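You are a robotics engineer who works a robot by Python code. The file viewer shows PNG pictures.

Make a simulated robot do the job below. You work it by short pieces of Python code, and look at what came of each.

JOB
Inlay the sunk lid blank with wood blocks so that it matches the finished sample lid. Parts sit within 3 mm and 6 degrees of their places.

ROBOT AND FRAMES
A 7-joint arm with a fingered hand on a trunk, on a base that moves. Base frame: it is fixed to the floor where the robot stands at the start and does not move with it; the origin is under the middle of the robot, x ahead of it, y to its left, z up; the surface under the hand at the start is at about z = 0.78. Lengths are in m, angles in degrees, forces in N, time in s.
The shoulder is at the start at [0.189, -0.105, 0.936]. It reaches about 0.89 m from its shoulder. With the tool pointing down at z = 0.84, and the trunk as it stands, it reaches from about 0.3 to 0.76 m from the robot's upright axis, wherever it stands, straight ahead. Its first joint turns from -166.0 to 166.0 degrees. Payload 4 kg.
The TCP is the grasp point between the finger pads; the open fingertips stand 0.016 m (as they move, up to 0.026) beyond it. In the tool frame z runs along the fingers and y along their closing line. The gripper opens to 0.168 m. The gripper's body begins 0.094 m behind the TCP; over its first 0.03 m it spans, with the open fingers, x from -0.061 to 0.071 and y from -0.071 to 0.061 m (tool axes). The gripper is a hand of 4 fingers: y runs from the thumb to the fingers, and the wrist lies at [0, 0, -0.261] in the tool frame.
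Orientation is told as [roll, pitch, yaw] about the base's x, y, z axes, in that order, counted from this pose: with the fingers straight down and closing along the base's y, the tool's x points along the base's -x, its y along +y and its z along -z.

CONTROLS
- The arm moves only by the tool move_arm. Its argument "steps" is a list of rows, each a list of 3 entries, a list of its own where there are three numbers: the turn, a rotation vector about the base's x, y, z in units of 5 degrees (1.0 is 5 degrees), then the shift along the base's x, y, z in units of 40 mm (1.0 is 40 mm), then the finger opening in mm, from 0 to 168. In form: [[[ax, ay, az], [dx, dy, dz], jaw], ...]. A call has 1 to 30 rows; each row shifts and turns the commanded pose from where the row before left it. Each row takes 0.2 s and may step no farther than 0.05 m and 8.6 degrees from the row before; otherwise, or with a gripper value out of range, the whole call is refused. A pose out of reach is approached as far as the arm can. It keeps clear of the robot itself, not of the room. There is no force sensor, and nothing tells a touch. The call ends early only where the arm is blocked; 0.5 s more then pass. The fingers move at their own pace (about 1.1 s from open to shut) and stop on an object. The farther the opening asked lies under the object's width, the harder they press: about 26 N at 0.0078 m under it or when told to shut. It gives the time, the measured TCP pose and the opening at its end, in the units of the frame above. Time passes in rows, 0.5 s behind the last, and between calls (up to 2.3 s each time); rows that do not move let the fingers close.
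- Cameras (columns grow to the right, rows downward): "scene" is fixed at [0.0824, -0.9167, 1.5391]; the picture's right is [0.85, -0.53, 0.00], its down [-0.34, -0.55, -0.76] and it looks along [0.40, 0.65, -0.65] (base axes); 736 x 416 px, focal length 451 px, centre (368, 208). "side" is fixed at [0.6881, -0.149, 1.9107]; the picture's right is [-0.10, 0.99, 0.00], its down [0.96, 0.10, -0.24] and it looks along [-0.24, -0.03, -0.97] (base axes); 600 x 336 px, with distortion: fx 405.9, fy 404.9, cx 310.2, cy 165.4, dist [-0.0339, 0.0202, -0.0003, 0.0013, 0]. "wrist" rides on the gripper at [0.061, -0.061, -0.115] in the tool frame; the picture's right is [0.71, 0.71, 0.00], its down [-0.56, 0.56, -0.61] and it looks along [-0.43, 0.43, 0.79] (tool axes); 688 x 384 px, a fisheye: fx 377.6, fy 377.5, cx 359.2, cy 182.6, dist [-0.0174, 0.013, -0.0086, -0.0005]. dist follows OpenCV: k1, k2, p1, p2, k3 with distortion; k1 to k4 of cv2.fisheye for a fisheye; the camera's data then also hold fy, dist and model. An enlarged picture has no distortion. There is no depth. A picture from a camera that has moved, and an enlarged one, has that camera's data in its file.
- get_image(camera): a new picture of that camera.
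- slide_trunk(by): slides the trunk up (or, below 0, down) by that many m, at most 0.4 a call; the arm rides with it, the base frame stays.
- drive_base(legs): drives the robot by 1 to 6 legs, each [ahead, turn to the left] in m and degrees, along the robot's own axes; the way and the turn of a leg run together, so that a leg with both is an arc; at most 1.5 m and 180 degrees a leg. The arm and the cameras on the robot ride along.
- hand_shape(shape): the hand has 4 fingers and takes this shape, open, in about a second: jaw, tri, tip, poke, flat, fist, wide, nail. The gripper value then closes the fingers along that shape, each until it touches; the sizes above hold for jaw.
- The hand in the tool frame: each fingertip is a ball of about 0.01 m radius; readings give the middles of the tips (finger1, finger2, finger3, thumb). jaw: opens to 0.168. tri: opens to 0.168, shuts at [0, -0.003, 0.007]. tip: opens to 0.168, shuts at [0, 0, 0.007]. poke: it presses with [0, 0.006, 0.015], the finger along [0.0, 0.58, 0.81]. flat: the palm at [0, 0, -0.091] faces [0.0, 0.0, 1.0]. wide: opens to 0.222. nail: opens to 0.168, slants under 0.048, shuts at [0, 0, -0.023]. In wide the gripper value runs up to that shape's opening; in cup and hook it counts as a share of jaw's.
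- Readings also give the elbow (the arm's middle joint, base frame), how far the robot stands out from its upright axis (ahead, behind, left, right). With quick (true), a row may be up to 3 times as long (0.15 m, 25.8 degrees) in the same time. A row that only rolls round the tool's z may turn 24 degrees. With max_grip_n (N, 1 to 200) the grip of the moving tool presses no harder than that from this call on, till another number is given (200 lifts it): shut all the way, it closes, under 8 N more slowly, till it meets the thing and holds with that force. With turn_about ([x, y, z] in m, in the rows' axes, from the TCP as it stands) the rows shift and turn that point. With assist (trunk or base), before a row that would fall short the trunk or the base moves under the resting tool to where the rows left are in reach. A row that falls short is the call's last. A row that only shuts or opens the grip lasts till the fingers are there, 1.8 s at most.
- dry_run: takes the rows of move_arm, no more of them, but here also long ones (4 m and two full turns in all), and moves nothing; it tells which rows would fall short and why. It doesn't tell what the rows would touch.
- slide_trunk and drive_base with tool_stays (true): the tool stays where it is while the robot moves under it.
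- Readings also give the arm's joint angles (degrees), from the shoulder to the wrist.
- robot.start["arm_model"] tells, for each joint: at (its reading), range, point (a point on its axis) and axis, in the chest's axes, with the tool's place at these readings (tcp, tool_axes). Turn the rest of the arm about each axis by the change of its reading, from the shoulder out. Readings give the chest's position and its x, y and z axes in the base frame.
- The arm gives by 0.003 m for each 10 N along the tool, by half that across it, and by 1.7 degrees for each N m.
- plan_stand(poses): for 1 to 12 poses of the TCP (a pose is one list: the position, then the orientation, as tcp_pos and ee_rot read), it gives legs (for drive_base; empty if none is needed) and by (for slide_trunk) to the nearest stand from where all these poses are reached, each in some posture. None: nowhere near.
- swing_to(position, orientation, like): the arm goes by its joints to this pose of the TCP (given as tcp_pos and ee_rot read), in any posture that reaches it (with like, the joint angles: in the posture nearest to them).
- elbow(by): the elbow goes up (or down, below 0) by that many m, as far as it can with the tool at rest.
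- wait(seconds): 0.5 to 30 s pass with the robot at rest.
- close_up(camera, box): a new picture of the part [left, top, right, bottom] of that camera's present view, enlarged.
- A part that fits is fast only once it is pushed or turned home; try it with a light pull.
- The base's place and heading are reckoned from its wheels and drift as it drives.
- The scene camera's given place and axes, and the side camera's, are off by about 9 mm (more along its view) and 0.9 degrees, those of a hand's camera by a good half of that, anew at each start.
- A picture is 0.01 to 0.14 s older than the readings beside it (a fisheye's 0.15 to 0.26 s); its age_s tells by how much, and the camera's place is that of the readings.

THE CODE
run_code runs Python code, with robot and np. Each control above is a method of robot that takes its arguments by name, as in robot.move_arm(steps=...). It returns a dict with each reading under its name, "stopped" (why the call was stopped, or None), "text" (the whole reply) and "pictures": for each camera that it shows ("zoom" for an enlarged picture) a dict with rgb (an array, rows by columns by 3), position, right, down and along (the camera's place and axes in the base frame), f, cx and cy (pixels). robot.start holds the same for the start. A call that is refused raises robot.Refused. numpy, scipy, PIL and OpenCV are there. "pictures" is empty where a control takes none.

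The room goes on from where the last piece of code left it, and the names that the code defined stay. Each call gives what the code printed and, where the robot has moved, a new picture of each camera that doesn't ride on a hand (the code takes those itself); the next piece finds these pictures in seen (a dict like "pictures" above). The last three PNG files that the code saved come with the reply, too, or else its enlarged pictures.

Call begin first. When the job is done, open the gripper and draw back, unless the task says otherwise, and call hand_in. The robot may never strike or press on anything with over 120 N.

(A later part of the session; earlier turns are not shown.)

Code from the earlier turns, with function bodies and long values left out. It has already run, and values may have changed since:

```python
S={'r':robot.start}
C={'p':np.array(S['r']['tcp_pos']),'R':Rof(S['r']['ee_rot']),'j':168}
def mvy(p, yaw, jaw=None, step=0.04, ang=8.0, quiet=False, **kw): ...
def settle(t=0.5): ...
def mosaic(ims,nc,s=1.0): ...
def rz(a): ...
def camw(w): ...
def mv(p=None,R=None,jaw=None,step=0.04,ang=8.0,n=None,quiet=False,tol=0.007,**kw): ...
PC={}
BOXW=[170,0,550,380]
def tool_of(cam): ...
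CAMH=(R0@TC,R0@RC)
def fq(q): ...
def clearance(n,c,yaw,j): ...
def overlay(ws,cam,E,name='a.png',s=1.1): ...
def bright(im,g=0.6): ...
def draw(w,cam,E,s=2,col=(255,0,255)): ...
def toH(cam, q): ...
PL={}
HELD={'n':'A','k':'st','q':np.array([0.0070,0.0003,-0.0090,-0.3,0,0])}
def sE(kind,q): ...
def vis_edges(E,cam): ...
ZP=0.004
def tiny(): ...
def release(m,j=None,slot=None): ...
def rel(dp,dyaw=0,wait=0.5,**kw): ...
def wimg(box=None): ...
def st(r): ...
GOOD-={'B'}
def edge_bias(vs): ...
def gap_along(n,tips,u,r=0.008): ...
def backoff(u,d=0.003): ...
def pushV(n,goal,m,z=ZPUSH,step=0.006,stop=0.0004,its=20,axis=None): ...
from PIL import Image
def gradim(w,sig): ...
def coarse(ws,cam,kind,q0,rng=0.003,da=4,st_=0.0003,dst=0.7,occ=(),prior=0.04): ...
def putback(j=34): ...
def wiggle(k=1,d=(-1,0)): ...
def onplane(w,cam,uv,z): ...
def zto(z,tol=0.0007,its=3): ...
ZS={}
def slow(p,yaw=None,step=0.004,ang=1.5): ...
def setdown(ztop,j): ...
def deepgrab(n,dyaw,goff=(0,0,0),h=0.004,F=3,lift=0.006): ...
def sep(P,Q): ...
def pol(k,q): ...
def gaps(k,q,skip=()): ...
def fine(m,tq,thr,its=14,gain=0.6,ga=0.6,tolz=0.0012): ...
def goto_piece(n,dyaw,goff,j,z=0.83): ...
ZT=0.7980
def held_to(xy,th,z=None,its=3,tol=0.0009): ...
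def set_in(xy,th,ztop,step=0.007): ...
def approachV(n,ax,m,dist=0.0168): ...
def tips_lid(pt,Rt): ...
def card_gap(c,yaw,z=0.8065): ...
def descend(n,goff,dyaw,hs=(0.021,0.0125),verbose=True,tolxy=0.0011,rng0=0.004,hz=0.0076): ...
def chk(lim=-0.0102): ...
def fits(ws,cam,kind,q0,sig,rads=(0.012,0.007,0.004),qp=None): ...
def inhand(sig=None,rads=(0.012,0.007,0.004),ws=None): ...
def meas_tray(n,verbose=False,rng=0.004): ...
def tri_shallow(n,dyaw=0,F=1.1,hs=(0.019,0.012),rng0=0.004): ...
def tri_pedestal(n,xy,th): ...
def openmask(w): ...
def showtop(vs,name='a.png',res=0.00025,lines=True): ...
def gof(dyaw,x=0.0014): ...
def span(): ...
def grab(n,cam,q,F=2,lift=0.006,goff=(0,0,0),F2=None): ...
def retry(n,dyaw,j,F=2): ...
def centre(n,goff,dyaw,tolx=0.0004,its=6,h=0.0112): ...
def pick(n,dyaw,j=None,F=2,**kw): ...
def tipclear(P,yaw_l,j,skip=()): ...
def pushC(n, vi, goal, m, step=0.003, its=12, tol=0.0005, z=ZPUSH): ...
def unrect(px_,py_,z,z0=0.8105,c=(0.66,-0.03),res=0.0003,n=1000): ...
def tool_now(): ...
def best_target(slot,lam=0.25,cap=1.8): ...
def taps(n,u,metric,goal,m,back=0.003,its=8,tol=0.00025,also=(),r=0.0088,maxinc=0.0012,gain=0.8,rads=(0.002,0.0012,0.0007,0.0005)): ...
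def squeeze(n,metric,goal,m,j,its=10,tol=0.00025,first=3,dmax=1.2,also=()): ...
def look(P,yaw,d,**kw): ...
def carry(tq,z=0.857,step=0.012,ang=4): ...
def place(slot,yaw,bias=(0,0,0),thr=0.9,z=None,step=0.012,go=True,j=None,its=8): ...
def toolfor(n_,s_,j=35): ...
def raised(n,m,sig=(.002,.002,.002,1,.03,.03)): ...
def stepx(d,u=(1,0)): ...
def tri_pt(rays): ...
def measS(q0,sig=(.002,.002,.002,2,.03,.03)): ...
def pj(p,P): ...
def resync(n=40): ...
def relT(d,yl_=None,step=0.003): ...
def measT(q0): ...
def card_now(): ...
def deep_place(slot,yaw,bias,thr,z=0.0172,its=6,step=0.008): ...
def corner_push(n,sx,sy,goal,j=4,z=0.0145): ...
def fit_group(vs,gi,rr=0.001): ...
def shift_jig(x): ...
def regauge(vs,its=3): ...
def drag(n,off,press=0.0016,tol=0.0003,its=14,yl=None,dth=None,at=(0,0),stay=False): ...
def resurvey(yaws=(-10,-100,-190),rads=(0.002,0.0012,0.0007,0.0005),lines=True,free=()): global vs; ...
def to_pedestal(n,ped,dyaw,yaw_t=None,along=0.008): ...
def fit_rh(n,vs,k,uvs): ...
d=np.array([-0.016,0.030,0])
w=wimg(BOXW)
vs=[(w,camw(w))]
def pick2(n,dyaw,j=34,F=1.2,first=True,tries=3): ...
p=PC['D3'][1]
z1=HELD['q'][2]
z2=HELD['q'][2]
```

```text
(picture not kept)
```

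```python
def depth(): f=np.array(S['r']['fingertips']); return HELD['q'][2]+(f[1,2]+f[3,2])/2
def pick2(n,dyaw,j=34,F=1.2,first=True,tries=3):
    g=gof(dyaw)
    if first: goto_piece(n,dyaw,g,j); resync(2)
    else: rel([0,0,0.004],step=0.002)
    for t in range(tries):
        ws,cam,q=descend(n,g,dyaw,hz=0.0095,**({} if (first and t==0) else dict(hs=(0.0125,),rng0=0.003))); ws,cam,q=centre(n,g,dyaw,h=0.0084,tolx=0.0008,its=4)
        grab(n,cam,q,F=F,goff=g,lift=0.004); z1=depth(); settle(1.0); chk(); z2=depth(); print('depth %.2f %.2f'%(z1*1e3,z2*1e3))
        if z2>-0.00245 and z1-z2<0.0001 and np.abs(HELD['q'][4:]).max()<0.035: return True
        print('creeps; put back'); putback(j); rel([0,0,0.004],step=0.002)
    raise RuntimeError('no good pinch')
pick2('D3',22.5,first=False); to_pedestal('D3','C2',22.5,yaw_t=50,along=0.006)
```

```text
tool in piece [ 0.    1.05 14.08] -0.08 z 0.8121 jump [-0.6 -0.7  0.1] 147 0.95
 tool in piece [-0.01 -0.38 13.97] -0.14 z 0.8120 jump [-0.1 -0.4  0.1] 158 0.94
 tool in piece [ 0.23 -0.02  9.4 ] -0.12 z 0.8074 jump [ 0.5  0.7 -0. ] 160 0.94
 tool in piece [ 0.23 -0.01  9.4 ] 0.11 z 0.8074 160 0.94
 tool in piece [0.22 0.59 8.38] 0.03 z 0.8064 162 0.95
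 shut t 2268.3 w 24.0 f2 23.2 6.6 th -18.7 6.6 f1 121.8 -10.2 f3 -121.5 -9.9 z 0.8064
    -1.72 1.30 -9.00 th -22.06 tilt -0.75 0.44 {'n': 130, 'med': 0.17, 'inl': 0.98, 'mag': 3.5}
   t 2271.1 w 22.8 f2 22.3 6.9 th -20.4 6.8 f1 121.8 -10.2 f3 -121.5 -9.9 z 0.8071 -1.72 1.02 -9.36 th -22.20 tilt -0.06 0.41 125 0.97
   t 2272.3 w 22.8 f2 22.3 6.9 th -20.4 6.8 f1 121.8 -10.2 f3 -121.5 -9.9 z 0.8106 -1.76 1.00 -9.38 th -22.15 tilt 0.32 0.24 129 0.94
   t 2273.3 w 22.8 f2 22.3 6.9 th -20.4 6.8 f1 121.8 -10.2 f3 -121.5 -9.9 z 0.8105 -1.77 1.03 -9.41 th -22.13 tilt 0.41 0.19 130 0.92
depth -2.53 -2.56
creeps; put back
held 508.97 196.15 801.33 th 17.05 tilt 0.18 -0.14
down 511.50 195.72 799.20 th 17.17 tilt -0.24 -0.05 t 2274.6 w 22.8 f2 22.3 6.9 th -20.4 6.8 f1 121.8 -10.2 f3 -121.5 -9.9 z 0.8082
 tool in piece [ 0.21 -0.6  16.06] -0.44 z 0.8141 jump [-1.1  0.9  0. ] 161 0.81
 tool in piece [-0.43  0.56 12.4 ] 0.1 z 0.8104 jump [ 0.   0.  -0.1] 156 0.95
 tool in piece [-0.58  0.66  9.27] 0.14 z 0.8073 jump [ 0.4 -0.7  0. ] 151 0.95
 tool in piece [-0.58  0.66  9.27] -0.14 z 0.8073 151 0.94
 tool in piece [-0.34 -0.11  9.35] -0.16 z 0.8074 157 0.89
 tool in piece [-0.4  -0.11  9.38] -0.24 z 0.8074 166 0.82
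 tool in piece [-0.32  1.05  8.38] -0.32 z 0.8064 154 0.95
 shut t 2284.0 w 24.1 f2 24.3 6.9 th -18.9 6.2 f1 121.7 -10.1 f3 -122.1 -9.8 z 0.8062
 seat t 2285.8 w 24.1 f2 23.4 6.8 th -19.5 6.2 f1 121.7 -10.1 f3 -122.1 -9.8 z 0.8060
    -1.81 1.87 -9.14 th -22.16 tilt -0.35 0.30 {'n': 127, 'med': 0.17, 'inl': 0.98, 'mag': 3.8}
   t 2288.6 w 23.4 f2 23.4 6.8 th -19.5 6.2 f1 121.7 -10.1 f3 -122.1 -9.8 z 0.8068 -1.81 1.33 -9.19 th -22.00 tilt -0.30 0.47 123 0.98
   t 2289.8 w 23.6 f2 23.4 6.8 th -19.5 6.2 f1 121.7 -10.1 f3 -122.1 -9.8 z 0.8103 -1.94 1.37 -9.30 th -22.38 tilt -0.22 -0.32 128 0.92
   t 2290.8 w 23.6 f2 23.4 6.8 th -19.5 6.2 f1 121.7 -10.1 f3 -122.1 -9.8 z 0.8103 -1.97 1.42 -9.39 th -22.57 tilt -0.22 -0.72 127 0.92
depth -2.80 -2.89
creeps; put back
held 509.23 197.98 801.15 th 17.03 tilt 0.35 -1.34
down 510.75 196.65 800.12 th 17.06 tilt 0.14 -1.25 t 2292.0 w 23.6 f2 23.4 6.8 th -19.5 6.2 f1 121.7 -10.1 f3 -122.1 -9.8 z 0.8085
 tool in piece [ 0.3  -0.13 14.76] 0.33 z 0.8128 jump [-1.   0.5 -0.2] 156 0.93
 tool in piece [ 0.29 -0.25 12.76] -0.12 z 0.8108 jump [1.2 0.2 0. ] 158 0.89
 tool in piece [-0.52 -0.36  9.44] -0.04 z 0.8074 jump [-0.1 -0.6 -0.1] 157 0.95
 tool in piece [-0.52 -0.36  9.44] 0.04 z 0.8074 164 0.93
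 tool in piece [-0.44 -0.38  8.75] 0.06 z 0.8068 150 0.91
 shut t 2299.9 w 24.6 f2 22.5 7.1 th -20.7 5.8 f1 119.6 -8.8 f3 -121.0 -10.1 z 0.8062
 seat t 2301.9 w 24.5 f2 20.4 6.2 th -20.7 5.8 f1 120.6 -10.2 f3 -121.0 -10.1 z 0.8069
    -0.95 -0.17 -8.63 th -22.67 tilt -0.34 0.31 {'n': 118, 'med': 0.18, 'inl': 0.96, 'mag': 4.8}
   t 2304.7 w 23.8 f2 20.4 6.2 th -20.7 5.8 f1 120.6 -10.2 f3 -121.0 -10.1 z 0.8089 -1.03 0.01 -9.31 th -22.65 tilt 0.14 -0.09 126 0.96
   t 2305.9 w 23.8 f2 20.4 6.2 th -20.7 5.8 f1 120.6 -10.2 f3 -121.0 -10.1 z 0.8121 -1.05 0.21 -9.66 th -22.71 tilt 0.56 -0.59 127 0.91
   t 2306.9 w 23.8 f2 20.4 6.2 th -20.7 5.8 f1 120.6 -10.2 f3 -121.0 -10.1 z 0.8120 -1.07 0.27 -9.75 th -22.86 tilt 0.64 -0.94 127 0.9
depth -3.66 -3.75
creeps; put back
held 510.88 197.90 801.83 th 16.27 tilt 1.17 -0.73
down 510.68 197.92 799.11 th 16.32 tilt 1.01 -0.72 t 2308.5 w 23.8 f2 20.4 6.2 th -20.7 5.8 f1 120.6 -10.2 f3 -121.0 -10.1 z 0.8084
Traceback (most recent call last):
  File "code241", line 12, in <module>
    pick2('D3',22.5,first=False); to_pedestal('D3','C2',22.5,yaw_t=50,along=0.006)
    ~~~~~^^^^^^^^^^^^^^^^^^^^^^^
  File "code241", line 11, in pick2
    raise RuntimeError('no good pinch')
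RuntimeError: no good pinch
at 2311 s; pictures: scene, side, a.png
```

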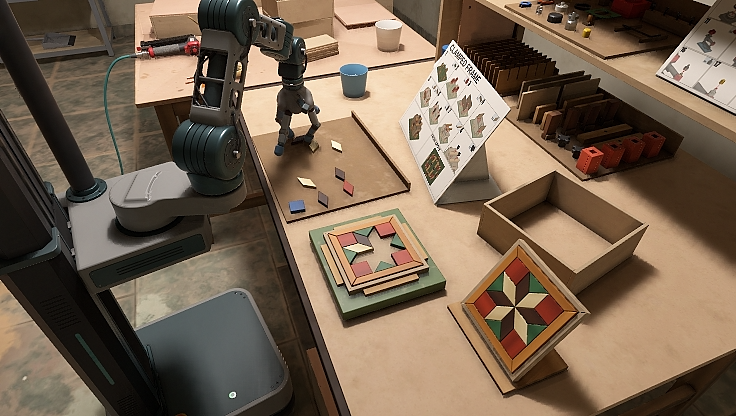

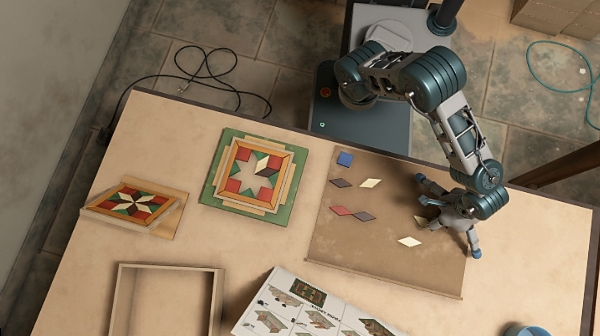

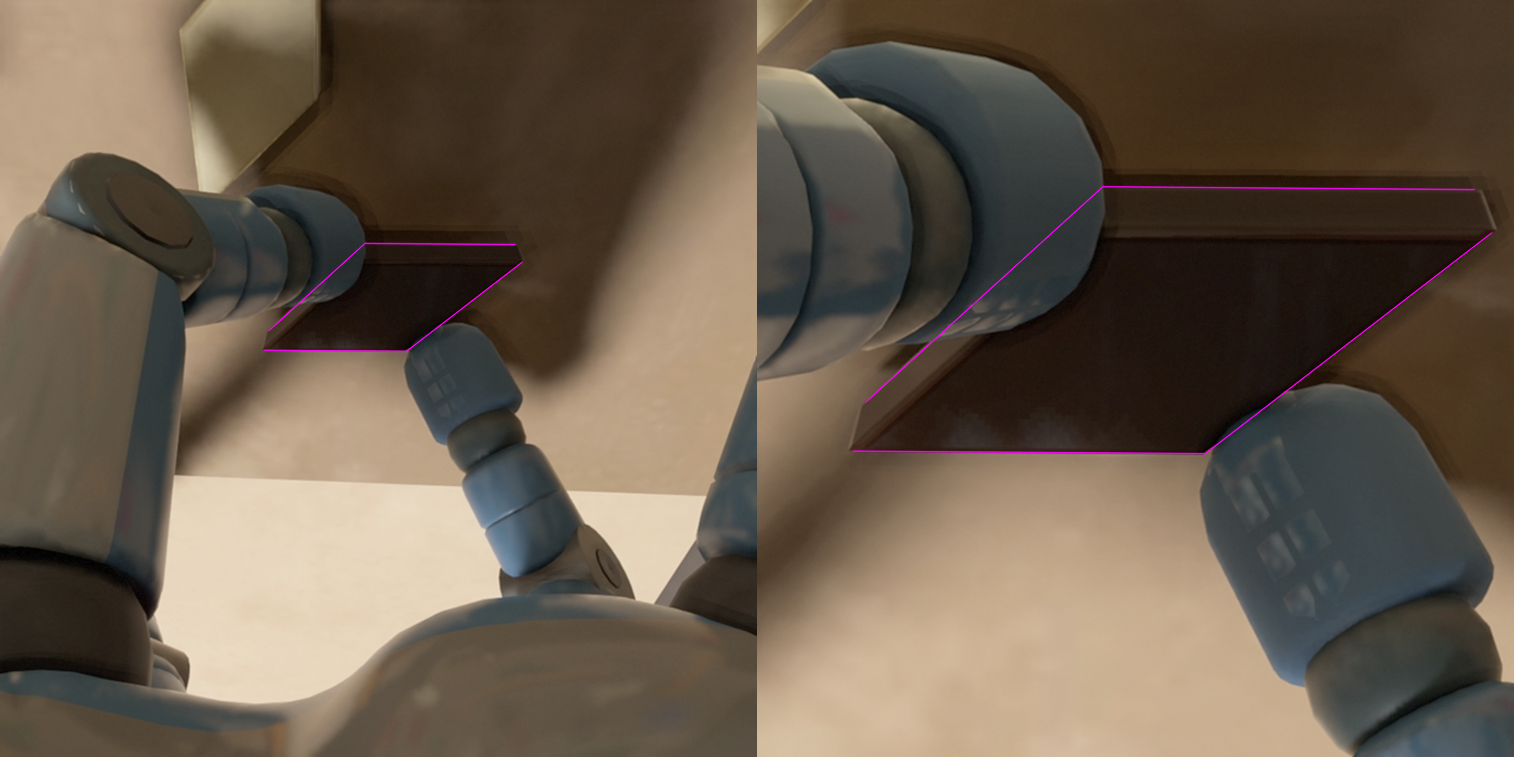

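```python
def pick2(n,dyaw,j=34,F=1.0,first=True,tries=4):
    g=gof(dyaw)
    if first: goto_piece(n,dyaw,g,j); resync(2)
    for t in range(tries):
        ws,cam,q=descend(n,g,dyaw,hz=0.0095,verbose=False,**({} if (first and t==0) else dict(hs=(0.0125,),rng0=0.003))); ws,cam,q=centre(n,g,dyaw,h=0.0084,tolx=0.0008,its=4)
        grab(n,cam,q,F=F,goff=g,lift=0.004); z1=HELD['q'][2]; settle(1.0); chk(); z2=HELD['q'][2]
        if z2>-0.0095 and z1-z2<0.00005 and np.abs(HELD['q'][4:]).max()<0.035: return True
        print('creeps; put back'); putback(j); rel([0,0,0.004],step=0.002)
    raise RuntimeError('no good pinch')
def to_pedestal(n,ped,dyaw,yaw_t=None,along=0.006,step=0.008):
    pd=PC[ped][1]
    yaw=min([pd[2]+180*i for i in range(-3,3) if -205<pd[2]+180*i<115],key=lambda y:abs(y-(C['yaw'] if yaw_t is None else yaw_t)))
    xy=pd[:2]+along*np.array([np.cos(np.radians(pd[2])),np.sin(np.radians(pd[2]))]); qh=HELD['q']
    off=C['p']-tool_now(); off[2]=0
    mvy([C['p'][0],C['p'][1],0.8205],C['yaw'],step=0.002,quiet=True,tol=0.01)
    slow(np.r_[xy-(rz(yaw)@qh[:3])[:2],0.8205]+off,yaw,step=step,ang=3)
    held_to(xy,yaw+qh[3],its=1,tol=0.002); setdown(ZT+0.0093,34)
    ws,cam,q,pt,Rt,info=meas_tray(n); print(fq(q),info); PC[n][1]=np.array([q[0],q[1],q[3]])
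    ims=[draw(dict(w,rgb=bright(w['rgb'],0.6)),cam,vis_edges(sE('rh',q),cam),1.1) for w in ws]; Image.fromarray(mosaic(ims,2)).save('a.png')
pick2('D3',22.5,first=False); to_pedestal('D3','C2',22.5,yaw_t=50)
```

```text
tool in piece [0.04 0.55 8.76] -0.08 z 0.8068 150 0.91
 shut t 2315.4 w 23.8 f2 21.3 7.2 th -22.4 7.2 f1 121.7 -10.8 f3 -120.0 -8.6 z 0.8067
 seat t 2317.5 w 23.8 f2 21.3 7.2 th -22.1 6.1 f1 121.7 -10.8 f3 -121.4 -11.4 z 0.8074
 seat t 2319.7 w 24.2 f2 21.3 7.2 th -20.7 5.7 f1 121.7 -10.8 f3 -121.4 -11.4 z 0.8092
    -1.52 -0.38 -9.67 th -22.54 tilt 1.74 0.16 {'n': 121, 'med': 0.21, 'inl': 0.99, 'mag': 5.8}
   t 2322.6 w 24.3 f2 19.4 6.8 th -20.7 5.7 f1 121.7 -10.8 f3 -121.4 -11.4 z 0.8101 -1.39 -2.06 -10.45 th -23.77 tilt 4.90 0.56 123 0.89
Traceback (most recent call last):
  File "code242", line 20, in <module>
    pick2('D3',22.5,first=False); to_pedestal('D3','C2',22.5,yaw_t=50)
    ~~~~~^^^^^^^^^^^^^^^^^^^^^^^
  File "code242", line 6, in pick2
    grab(n,cam,q,F=F,goff=g,lift=0.004); z1=HELD['q'][2]; settle(1.0); chk(); z2=HELD['q'][2]
    ~~~~^^^^^^^^^^^^^^^^^^^^^^^^^^^^^^^
  File "code139", line 15, in grab
    rel([0,0,0.0026],step=0.00025); chk()
                                    ~~~^^
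  File "code127", line 4, in chk
    if info['inl']<0.55 or info['n']<15 or qh[2]<lim or S['r']['gripper_width']<wmin: overlay(ws,CAMH,vis_edges(sE(HELD['k'],qh),CAMH)); raise RuntimeError('hold doubtful')
                                                                                                                                         ^^^^^^^^^^^^^^^^^^^^^^^^^^^^^^^^^^^
RuntimeError: hold doubtful
at 2323 s; pictures: scene, side, a.png
```

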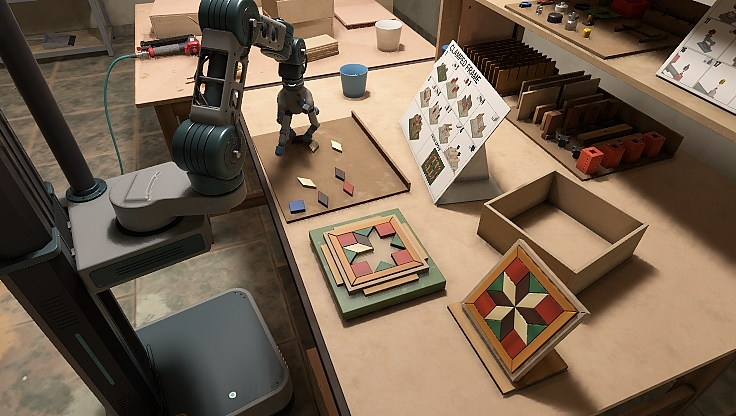

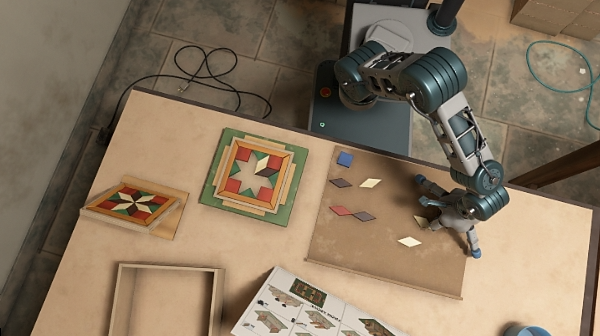

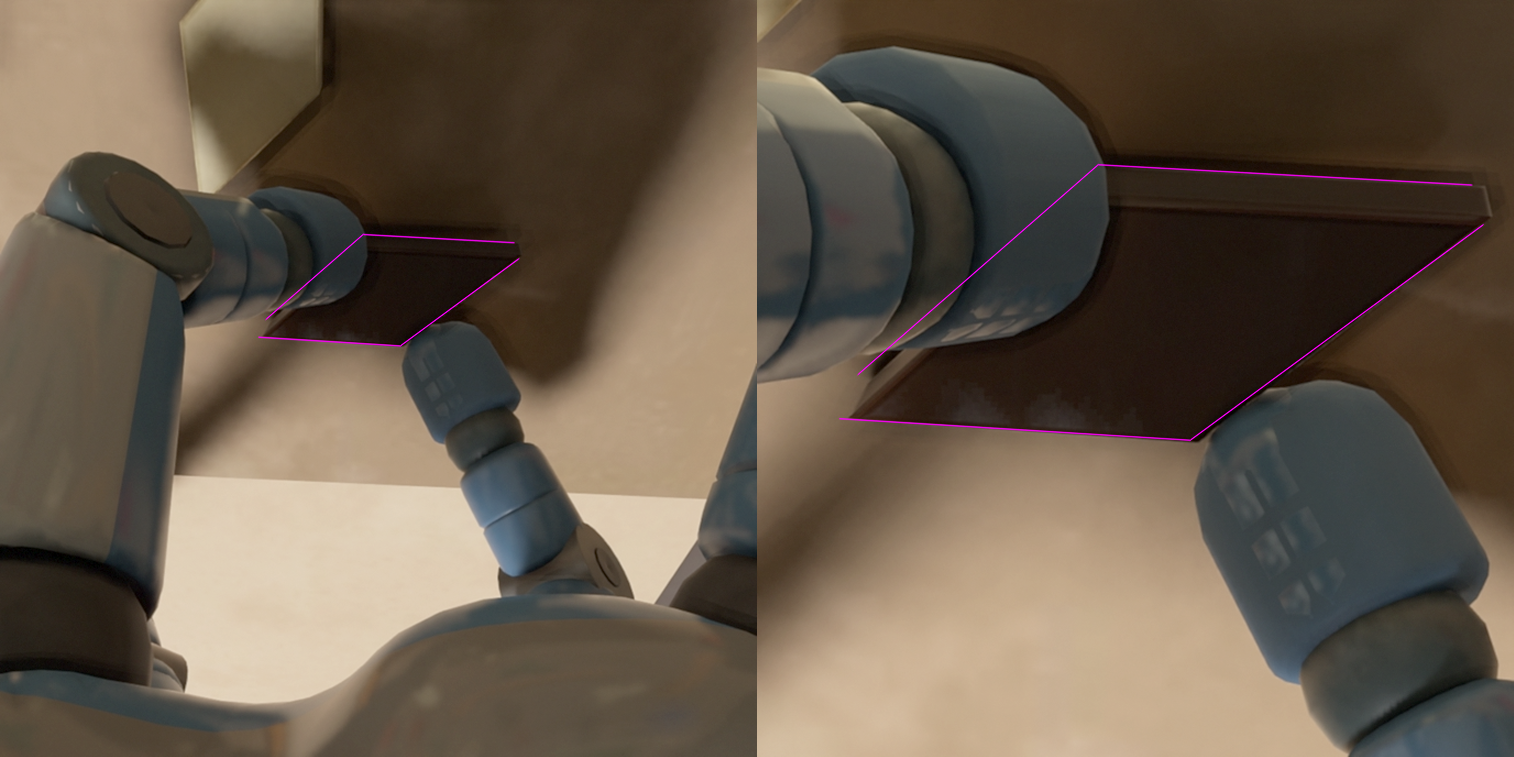

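```python
rel([0,0,-0.002],step=0.001); mv(jaw=34,n=1,quiet=True); settle(); HELD.clear(); rel([0,0,0.005],step=0.002)
def grab2(n,cam,q,F=1.2,press=0.0022,lift=0.004):
    HELD.clear(); HELD.update(n=n,k=PC[n][0],q=toH(cam,q)); h=-HELD['q'][2]
    mv(jaw=0,n=1,quiet=True,max_grip_n=F); settle(0.8); print(' shut',st(S['r']))
    rel([0,0,-(h-0.0085)-press],step=0.0007); ws,qh,info=inhand(); HELD['q']=qh; print(' pressed',st(S['r']),fq(qh),info['inl'])
    rel([0,0,press+0.0008],step=0.0003); chk(lim=-0.012)
    rel([0,0,lift],step=0.0015); chk(lim=-0.012); z1=HELD['q'][2]; settle(1.0); ws=chk(lim=-0.012); return z1,HELD['q'][2],ws
g=gof(22.5)
ws,cam,q=descend('D3',g,22.5,hz=0.0100,verbose=False,hs=(0.0125,),rng0=0.004); ws,cam,q=centre('D3',g,22.5,h=0.0096,tolx=0.0008,its=4)
z1,z2,ws=grab2('D3',cam,q); overlay(ws,CAMH,vis_edges(sE('rh',HELD['q']),CAMH))
```

```text
tool in piece [-0.2  -0.33 10.87] -0.07 z 0.8089 156 0.96
 tool in piece [-0.09  0.06  9.21] -0.11 z 0.8072 158 0.96
 shut t 2332.1 w 22.7 f2 20.7 7.3 th -20.2 6.3 f1 121.4 -9.8 f3 -122.1 -10.5 z 0.8067
 pressed t 2333.6 w 23.3 f2 20.7 7.3 th -20.2 6.3 f1 121.4 -9.8 f3 -122.1 -10.5 z 0.8065 -1.50 -0.11 -8.71 th -22.77 tilt -0.16 0.28 0.94
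   t 2336.4 w 23.5 f2 20.7 7.3 th -20.2 6.3 f1 121.4 -9.8 f3 -122.1 -10.5 z 0.8064 -1.39 0.24 -9.39 th -22.78 tilt -0.03 0.11 121 0.92
   t 2337.8 w 15.5 f2 18.9 7.4 th -18.3 7.4 f1 123.3 -11.6 f3 -124.0 -12.0 z 0.8113 -1.29 -0.28 -10.54 th -22.63 tilt 0.93 0.44 51 0.67
Traceback (most recent call last):
  File "code243", line 10, in <module>
    z1,z2,ws=grab2('D3',cam,q); overlay(ws,CAMH,vis_edges(sE('rh',HELD['q']),CAMH))
             ~~~~~^^^^^^^^^^^^
  File "code243", line 7, in grab2
    rel([0,0,lift],step=0.0015); chk(lim=-0.012); z1=HELD['q'][2]; settle(1.0); ws=chk(lim=-0.012); return z1,HELD['q'][2],ws
                                 ~~~^^^^^^^^^^^^
  File "code127", line 4, in chk
    if info['inl']<0.55 or info['n']<15 or qh[2]<lim or S['r']['gripper_width']<wmin: overlay(ws,CAMH,vis_edges(sE(HELD['k'],qh),CAMH)); raise RuntimeError('hold doubtful')
                                                                                                                                         ^^^^^^^^^^^^^^^^^^^^^^^^^^^^^^^^^^^
RuntimeError: hold doubtful
at 2338 s; pictures: scene, side, a.png
```

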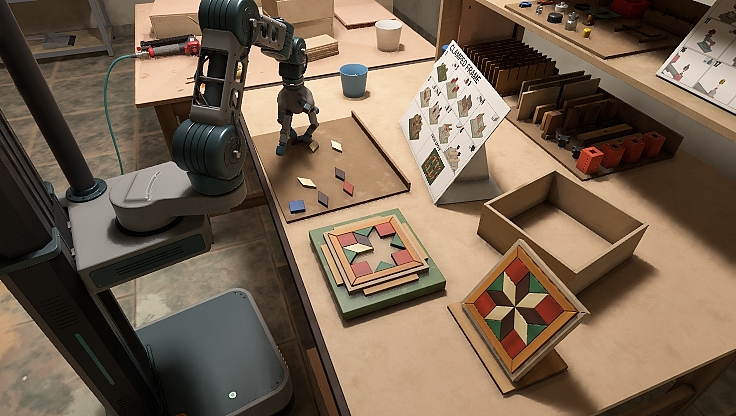

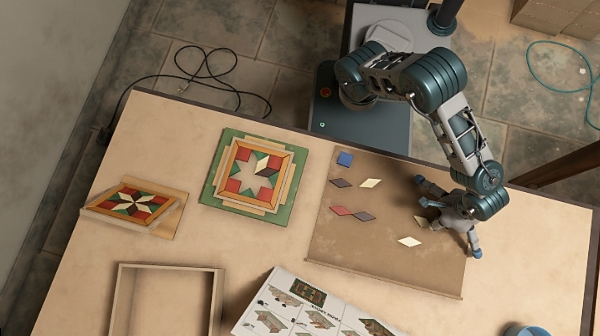

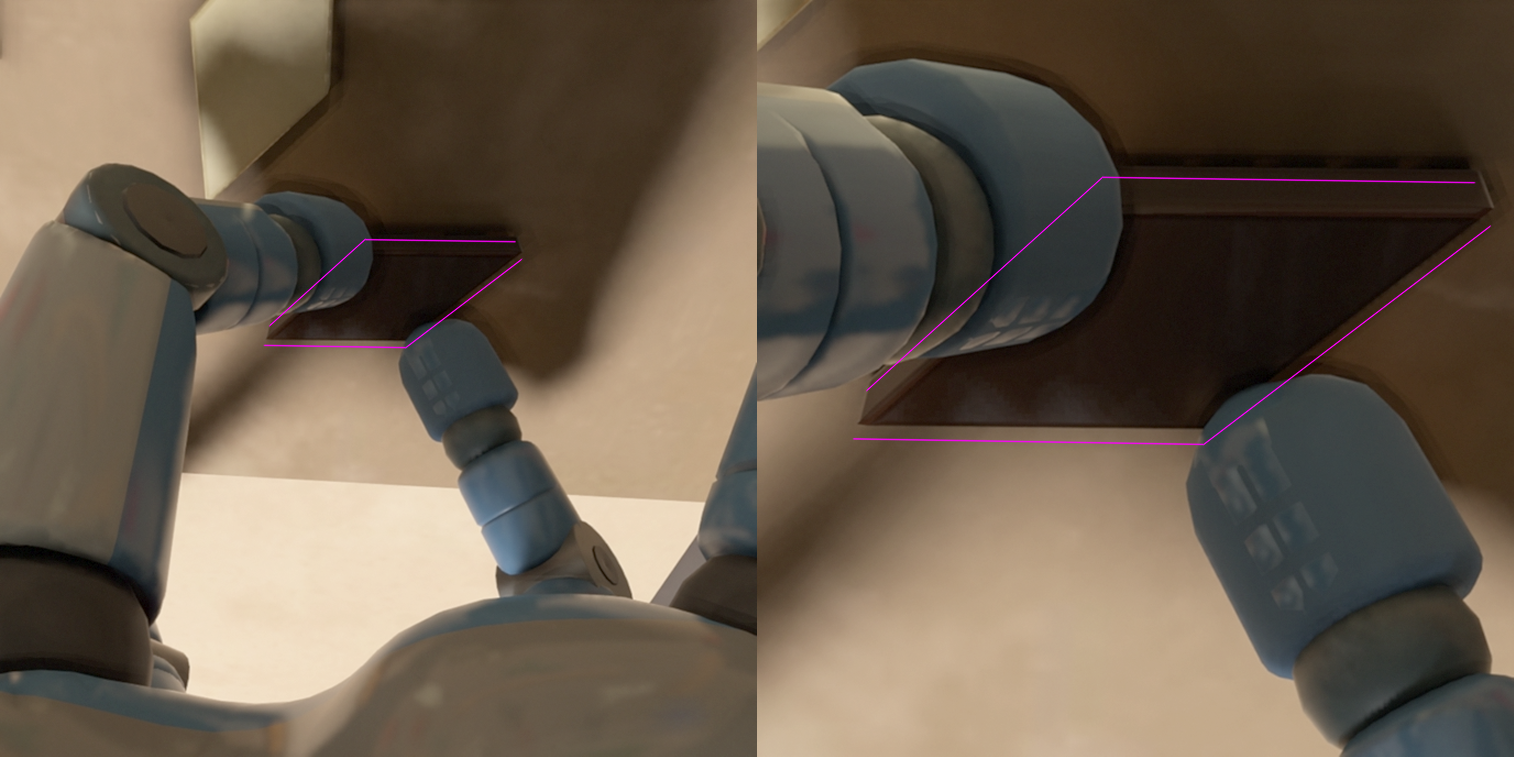

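```python
HELD.clear(); mv(jaw=34,n=1,quiet=True); settle(); rel([0,0,0.003],step=0.002)
def grab3(n,cam,q,F,goff):
    HELD.clear(); HELD.update(n=n,k=PC[n][0],q=toH(cam,q))
    mv(jaw=0,n=1,quiet=True,max_grip_n=F); settle(1.0); ws,qh,info=inhand(); HELD['q']=qh; print(' shut',st(S['r']),fq(qh),info['inl'])
    rel([0,0,0.0026],step=0.0002); chk(lim=-0.0105)
    rel([0,0,0.003],step=0.001); chk(lim=-0.0105); z1=HELD['q'][2]; settle(1.0); chk(lim=-0.0105); return z1,HELD['q'][2]
def pick2(n,dyaw,j=34,F=1.2,first=True,tries=5):
    g=gof(dyaw,0.0016)
    if first: goto_piece(n,dyaw,g,j); resync(2)
    for t in range(tries):
        ws,cam,q=descend(n,g,dyaw,hz=0.0098,verbose=False,**({} if (first and t==0) else dict(hs=(0.0125,),rng0=0.004))); ws,cam,q=centre(n,g,dyaw,h=0.0085,tolx=0.0009,its=4)
        try:
            z1,z2=grab3(n,cam,q,F,g)
            if z2>-0.0096 and z1-z2<0.00006 and np.abs(HELD['q'][4:]).max()<0.035: return True
            print('creeps; put back'); putback(j)
        except RuntimeError as e:
            if 'doubtful' not in str(e): raise
            print('missed'); zto(0.8085); mv(jaw=j,n=1,quiet=True); settle(); HELD.clear()
        rel([0,0,0.004],step=0.002)
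    raise RuntimeError('no good pinch')
pick2('D3',22.5,first=False); to_pedestal('D3','C2',22.5,yaw_t=50)
```

```text
tool in piece [ 0.23 -0.65 10.58] -0.25 z 0.8086 158 0.89
 tool in piece [ 0.28 -0.61 10.64] -0.26 z 0.8086 162 0.86
 tool in piece [ 0.39 -0.21  8.68] -0.25 z 0.8067 161 0.98
 shut t 2346.6 w 23.5 f2 23.1 7.0 th -20.2 7.5 f1 122.5 -11.7 f3 -121.6 -9.9 z 0.8066 -2.01 1.45 -8.80 th -22.67 tilt 0.17 0.20 0.95
   t 2349.7 w 23.5 f2 23.1 7.0 th -20.2 7.5 f1 122.5 -11.7 f3 -121.6 -9.9 z 0.8082 -2.03 1.33 -9.05 th -22.75 tilt 0.73 -0.01 128 0.95
   t 2351.1 w 23.5 f2 23.1 7.0 th -20.2 7.5 f1 122.5 -11.7 f3 -121.6 -9.9 z 0.8111 -2.07 1.32 -9.07 th -22.86 tilt 0.89 -0.27 132 0.9
   t 2352.1 w 23.5 f2 23.1 7.0 th -20.2 7.5 f1 122.5 -11.7 f3 -121.6 -9.9 z 0.8111 -2.08 1.34 -9.09 th -22.91 tilt 0.90 -0.36 132 0.9
   t 2355.7 w 23.5 f2 23.1 7.0 th -20.2 7.5 f1 122.5 -11.7 f3 -121.6 -9.9 z 0.8183 -1.80 1.77 -9.79 th -22.66 tilt 0.95 -0.19 131 0.9
  held 535.67 147.18 808.67 th 35.19 tilt 0.90 0.58
down 535.15 147.43 808.52 th 35.16 tilt 0.87 0.61 t 2356.7 w 23.5 f2 23.1 7.0 th -20.2 7.5 f1 122.5 -11.7 f3 -121.6 -9.9 z 0.8183
535.06 148.16 807.31 th 35.10 tilt 0.00 -0.00 {'n': 189, 'med': 0.61, 'inl': 0.63, 'mag': 5.7}
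at 2358 s; pictures: scene, side, a.png
```

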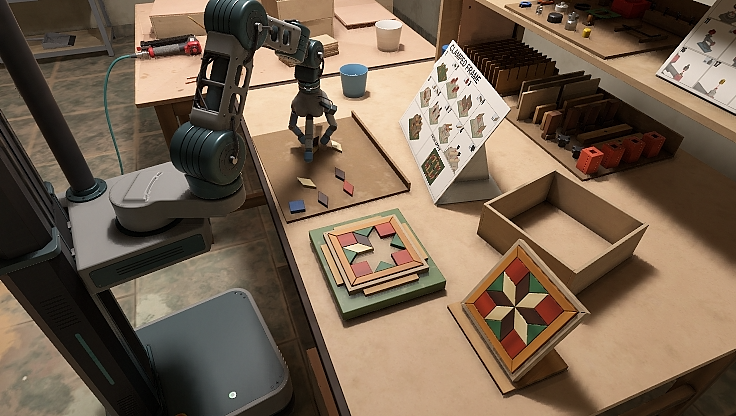

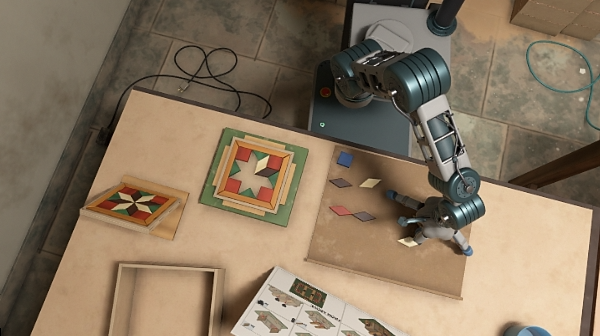

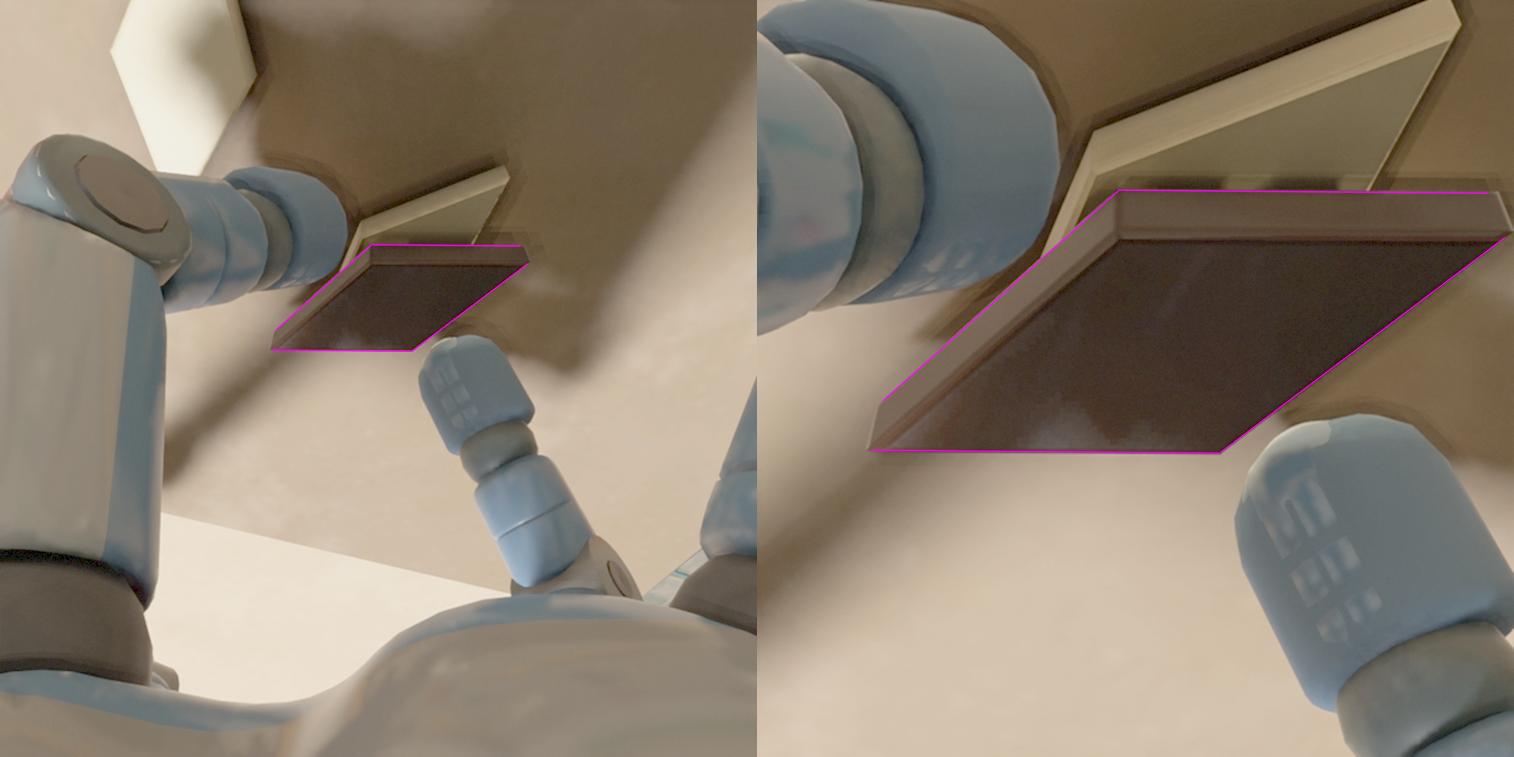

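```python
def rh_to_lid(n,slot,yaw,dyaw=22.5,bias=None,thr=0.85,h=0.0056,F=1.5,its=10,regrip=True):
    if regrip: deepgrab(n,dyaw,goff=gof(dyaw,0.0016),h=h,F=F,lift=0.006)
    b=best_target(slot) if bias is None else bias
    z=0.0243+HELD['q'][2]
    return deep_place(slot,yaw,b,thr,z=z,its=its)
m,ok=rh_to_lid('D3','d2',35.2,bias=(-0.3,-0.9,0.2),thr=0.9)
```

```text
tool in piece [ 0.7  -2.   10.97] -0.05 {'n': 189, 'med': 0.62, 'inl': 0.61, 'mag': 5.9}
 tool in piece [ 0.51 -0.38  4.74] 0.03 {'n': 178, 'med': 0.35, 'inl': 0.87, 'mag': 5.1}
 tool in piece [ 0.51 -0.36  4.74] 0.01 {'n': 179, 'med': 0.32, 'inl': 0.85, 'mag': 5.4}
 tool in piece [0.06 0.87 6.19] -0.01 {'n': 178, 'med': 0.33, 'inl': 0.89, 'mag': 6.5}
 shut t 2363.7 w 24.9 f2 22.0 6.1 th -20.5 6.4 f1 119.4 -9.1 f3 -117.4 -8.1 z 0.8135
    -1.92 0.48 -5.56 th -22.12 tilt -0.20 0.35 {'n': 126, 'med': 0.24, 'inl': 0.9, 'mag': 4.9}
   t 2365.3 w 24.9 f2 22.0 6.1 th -20.5 6.4 f1 119.4 -9.1 f3 -117.4 -8.1 z 0.8191 -1.86 0.57 -5.74 th -22.24 tilt -0.11 0.13 128 0.91
   t 2373.4 w 24.9 f2 22.0 6.1 th -20.5 6.4 f1 119.4 -9.1 f3 -117.4 -8.1 z 0.8540 -1.78 0.44 -5.68 th -22.29 tilt 0.10 -0.00 129 1.0
yaw 35.2 t 2382.2 w 24.9 f2 22.0 6.1 th -20.5 6.4 f1 119.4 -9.1 f3 -117.4 -8.1 z 0.8552
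 lid -30.43 -14.06 20.11 th 22.30 tilt 1.09 -0.33 | hand -1.40 0.45 -6.26 -22.3 131 0.92
 lid -32.67 -14.27 19.91 th 22.02 tilt 1.69 -0.68 | hand -1.45 0.59 -6.47 -22.6 131 0.94
 lid -32.86 -14.29 19.47 th 22.53 tilt 1.98 -1.07 | hand -1.47 0.69 -6.60 -22.8 131 0.95
    gaps [(1.07, 'C4'), (1.3, 'S2'), (1.61, 'A'), (2.22, 'T3'), (2.36, 'D4')]
True {'n': 548, 'med': 0.32, 'inl': 0.88, 'dx': array([ 0.3 , -0.51,  0.64, -0.33, -1.33,  0.05])}
at 2385 s; pictures: scene, side, a.png
```

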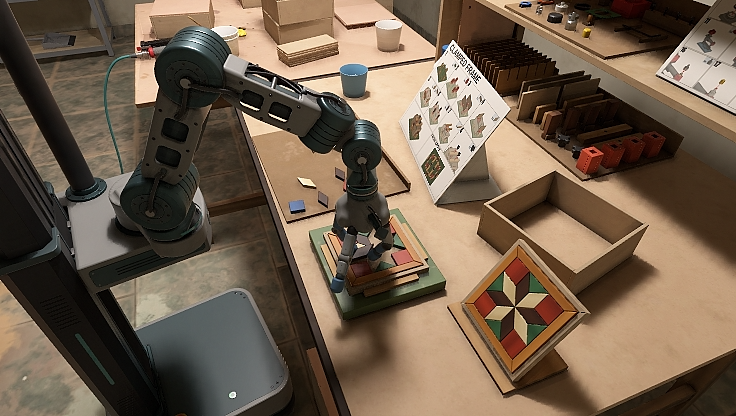

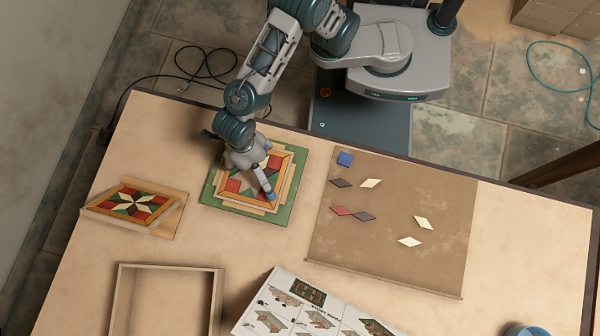

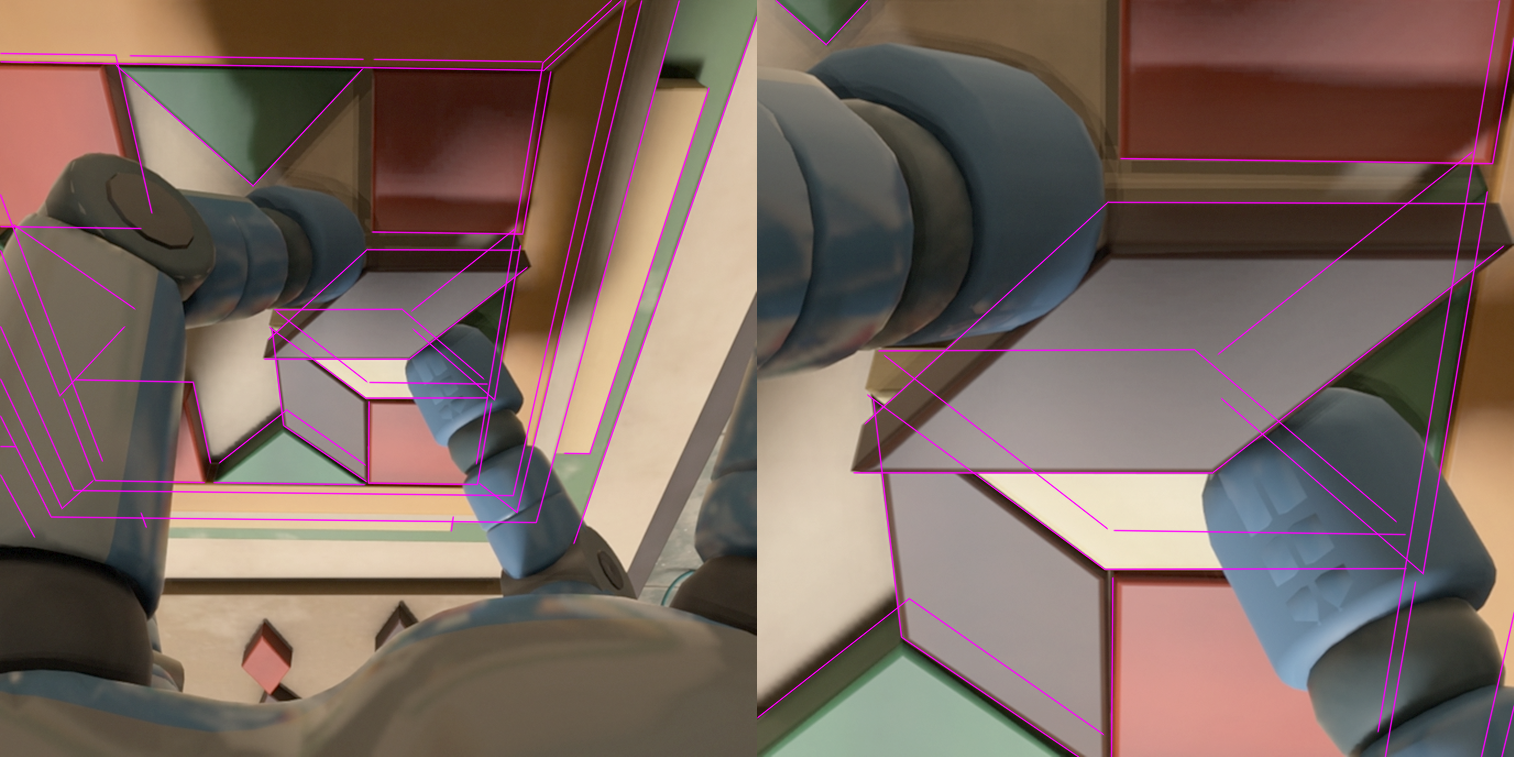

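```python
ws,cam=release(m,slot='d2',j=38); ZS.pop('D3',None); print(gaps('rh',PL['D3'][1],skip=('D3',)))
```

```text
D3 -28.82 -13.03 4.00 th 22.74 tilt 0.00 0.00 n 93 med 0.22 inl 1.00 | off 3.83 0.49 (3.86) 0.24 deg
 release shift in hand axes 3.69 -1.93, 0.21 deg; fall 15.5; cam moved [-0.06 -0.15  0.12]
[(-0.12, 'C4'), (1.0, 'D4'), (2.46, 'S2')]
at 2387 s; pictures: scene, side, b.png
```

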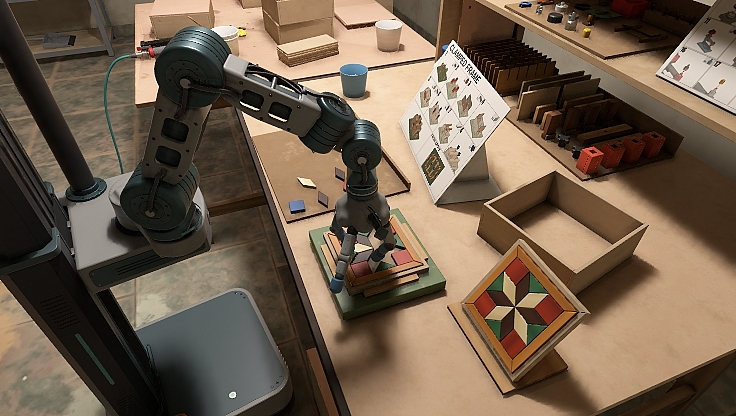

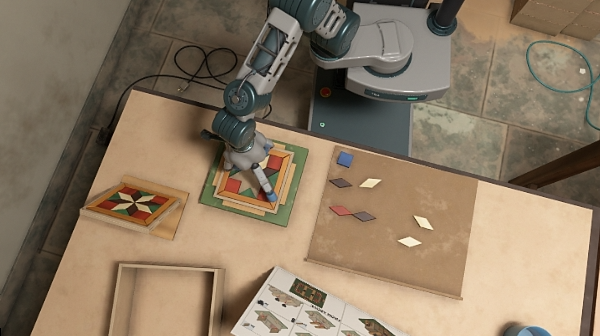

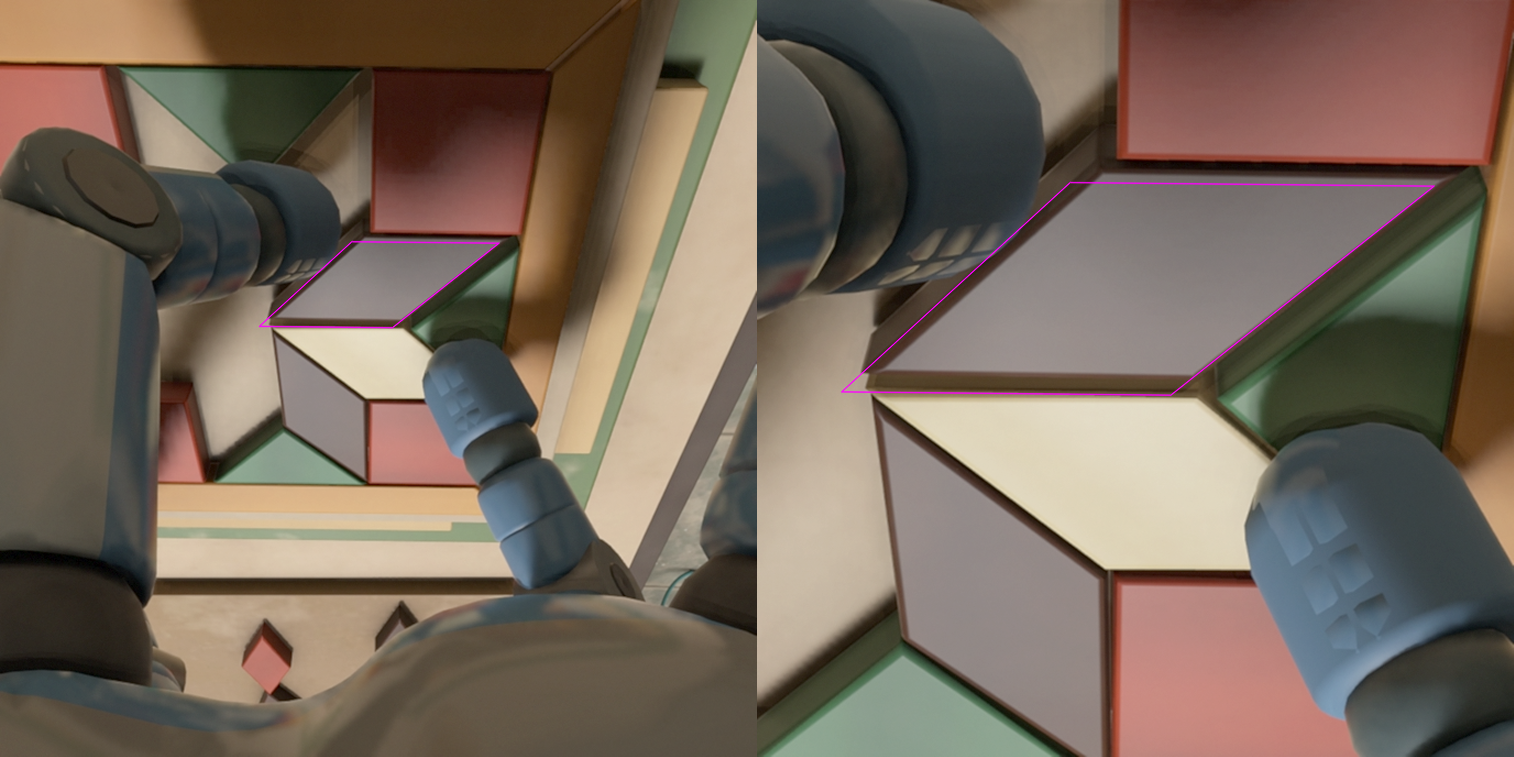

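```python
Y=onplane(ws[1],cam,(np.array([(1097,171),(1458,174),(1196,378),(866,375)],float)-[757,0])/1.1,ZP); print((Y*1000).round(1),Y.mean(0)*1000)
PL['D3'][1][:2]=Y.mean(0)[:2]; PL['D3'][1][3]=22.6
rel([0,0,0.008],step=0.004,wait=0); resurvey(rads=(0.001,0.0007,0.0005)); GOOD.add('D3'); print(gaps('rh',PL['D3'][1],skip=('D3',)))
```

```text
[[-26.1 -27.3   4. ]
 [-62.5 -27.5   4. ]
 [-37.1  -2.3   4. ]
 [ -0.4  -2.1   4. ]] [-31.53650428 -14.81195624   4.        ]
A -73.39 -0.93 4.00 th -90.17 tilt 0.00 0.00 n 138 med 0.21 inl 0.99 | off -0.09 -0.93 (0.93) -0.17 deg
B 0.32 73.61 4.00 th 179.90 tilt 0.00 0.00 n 152 med 0.10 inl 0.97 | off 0.32 0.31 (0.45) -0.10 deg
S1 -46.40 46.12 4.00 th -0.18 tilt 0.00 0.00 n 143 med 0.28 inl 0.69 | off -0.22 -0.05 (0.23) -0.18 deg
T1 -0.94 56.67 4.00 th 179.90 tilt 0.00 0.00 n 132 med 0.15 inl 1.00 | off -0.94 0.49 (1.06) -0.10 deg
D4 -13.98 32.47 4.00 th 112.74 tilt 0.00 0.00 n 192 med 0.27 inl 0.93 | off -0.46 -0.18 (0.49) 0.24 deg
Ds 0.53 -73.82 4.00 th -0.10 tilt 0.00 0.00 n 146 med 0.09 inl 0.99 | off 0.53 -0.52 (0.74) -0.10 deg
T2 -0.43 -57.32 4.00 th -0.20 tilt 0.00 0.00 n 209 med 0.27 inl 0.82 | off -0.43 -1.14 (1.22) -0.20 deg
T3 -57.07 0.12 4.00 th -90.09 tilt 0.00 0.00 n 114 med 0.34 inl 0.57 | off -0.88 0.12 (0.89) -0.09 deg
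S2 -47.04 -47.23 4.00 th -0.29 tilt 0.00 0.00 n 142 med 0.18 inl 0.78 | off -0.86 -1.06 (1.37) -0.29 deg
C4 -31.75 12.74 4.00 th -21.85 tilt 0.00 0.00 n 144 med 0.22 inl 0.99 | off 0.90 -0.79 (1.19) 0.65 deg
Cs 73.76 0.33 4.00 th 89.88 tilt 0.00 0.00 n 147 med 0.15 inl 0.99 | off 0.46 0.33 (0.57) -0.12 deg
S3 46.71 46.61 4.00 th -0.62 tilt 0.00 0.00 n 201 med 0.19 inl 0.93 | off 0.53 0.43 (0.69) -0.62 deg
S4 47.28 -47.47 4.00 th -90.10 tilt 0.00 0.00 n 228 med 0.32 inl 0.71 | off 1.11 -1.30 (1.71) -0.10 deg
T4 57.31 0.98 4.00 th 89.77 tilt 0.00 0.00 n 208 med 0.38 inl 0.66 | off 1.13 0.98 (1.50) -0.23 deg
D3 -32.36 -15.80 4.00 th 22.41 tilt 0.00 0.00 n 83 med 0.20 inl 0.89 | off 0.29 -2.28 (2.30) -0.09 deg
[(-0.26, 'S2'), (2.07, 'A'), (2.42, 'C4'), (3.51, 'T3'), (3.91, 'D4')]
at 2398 s; pictures: scene, side, a.png
```

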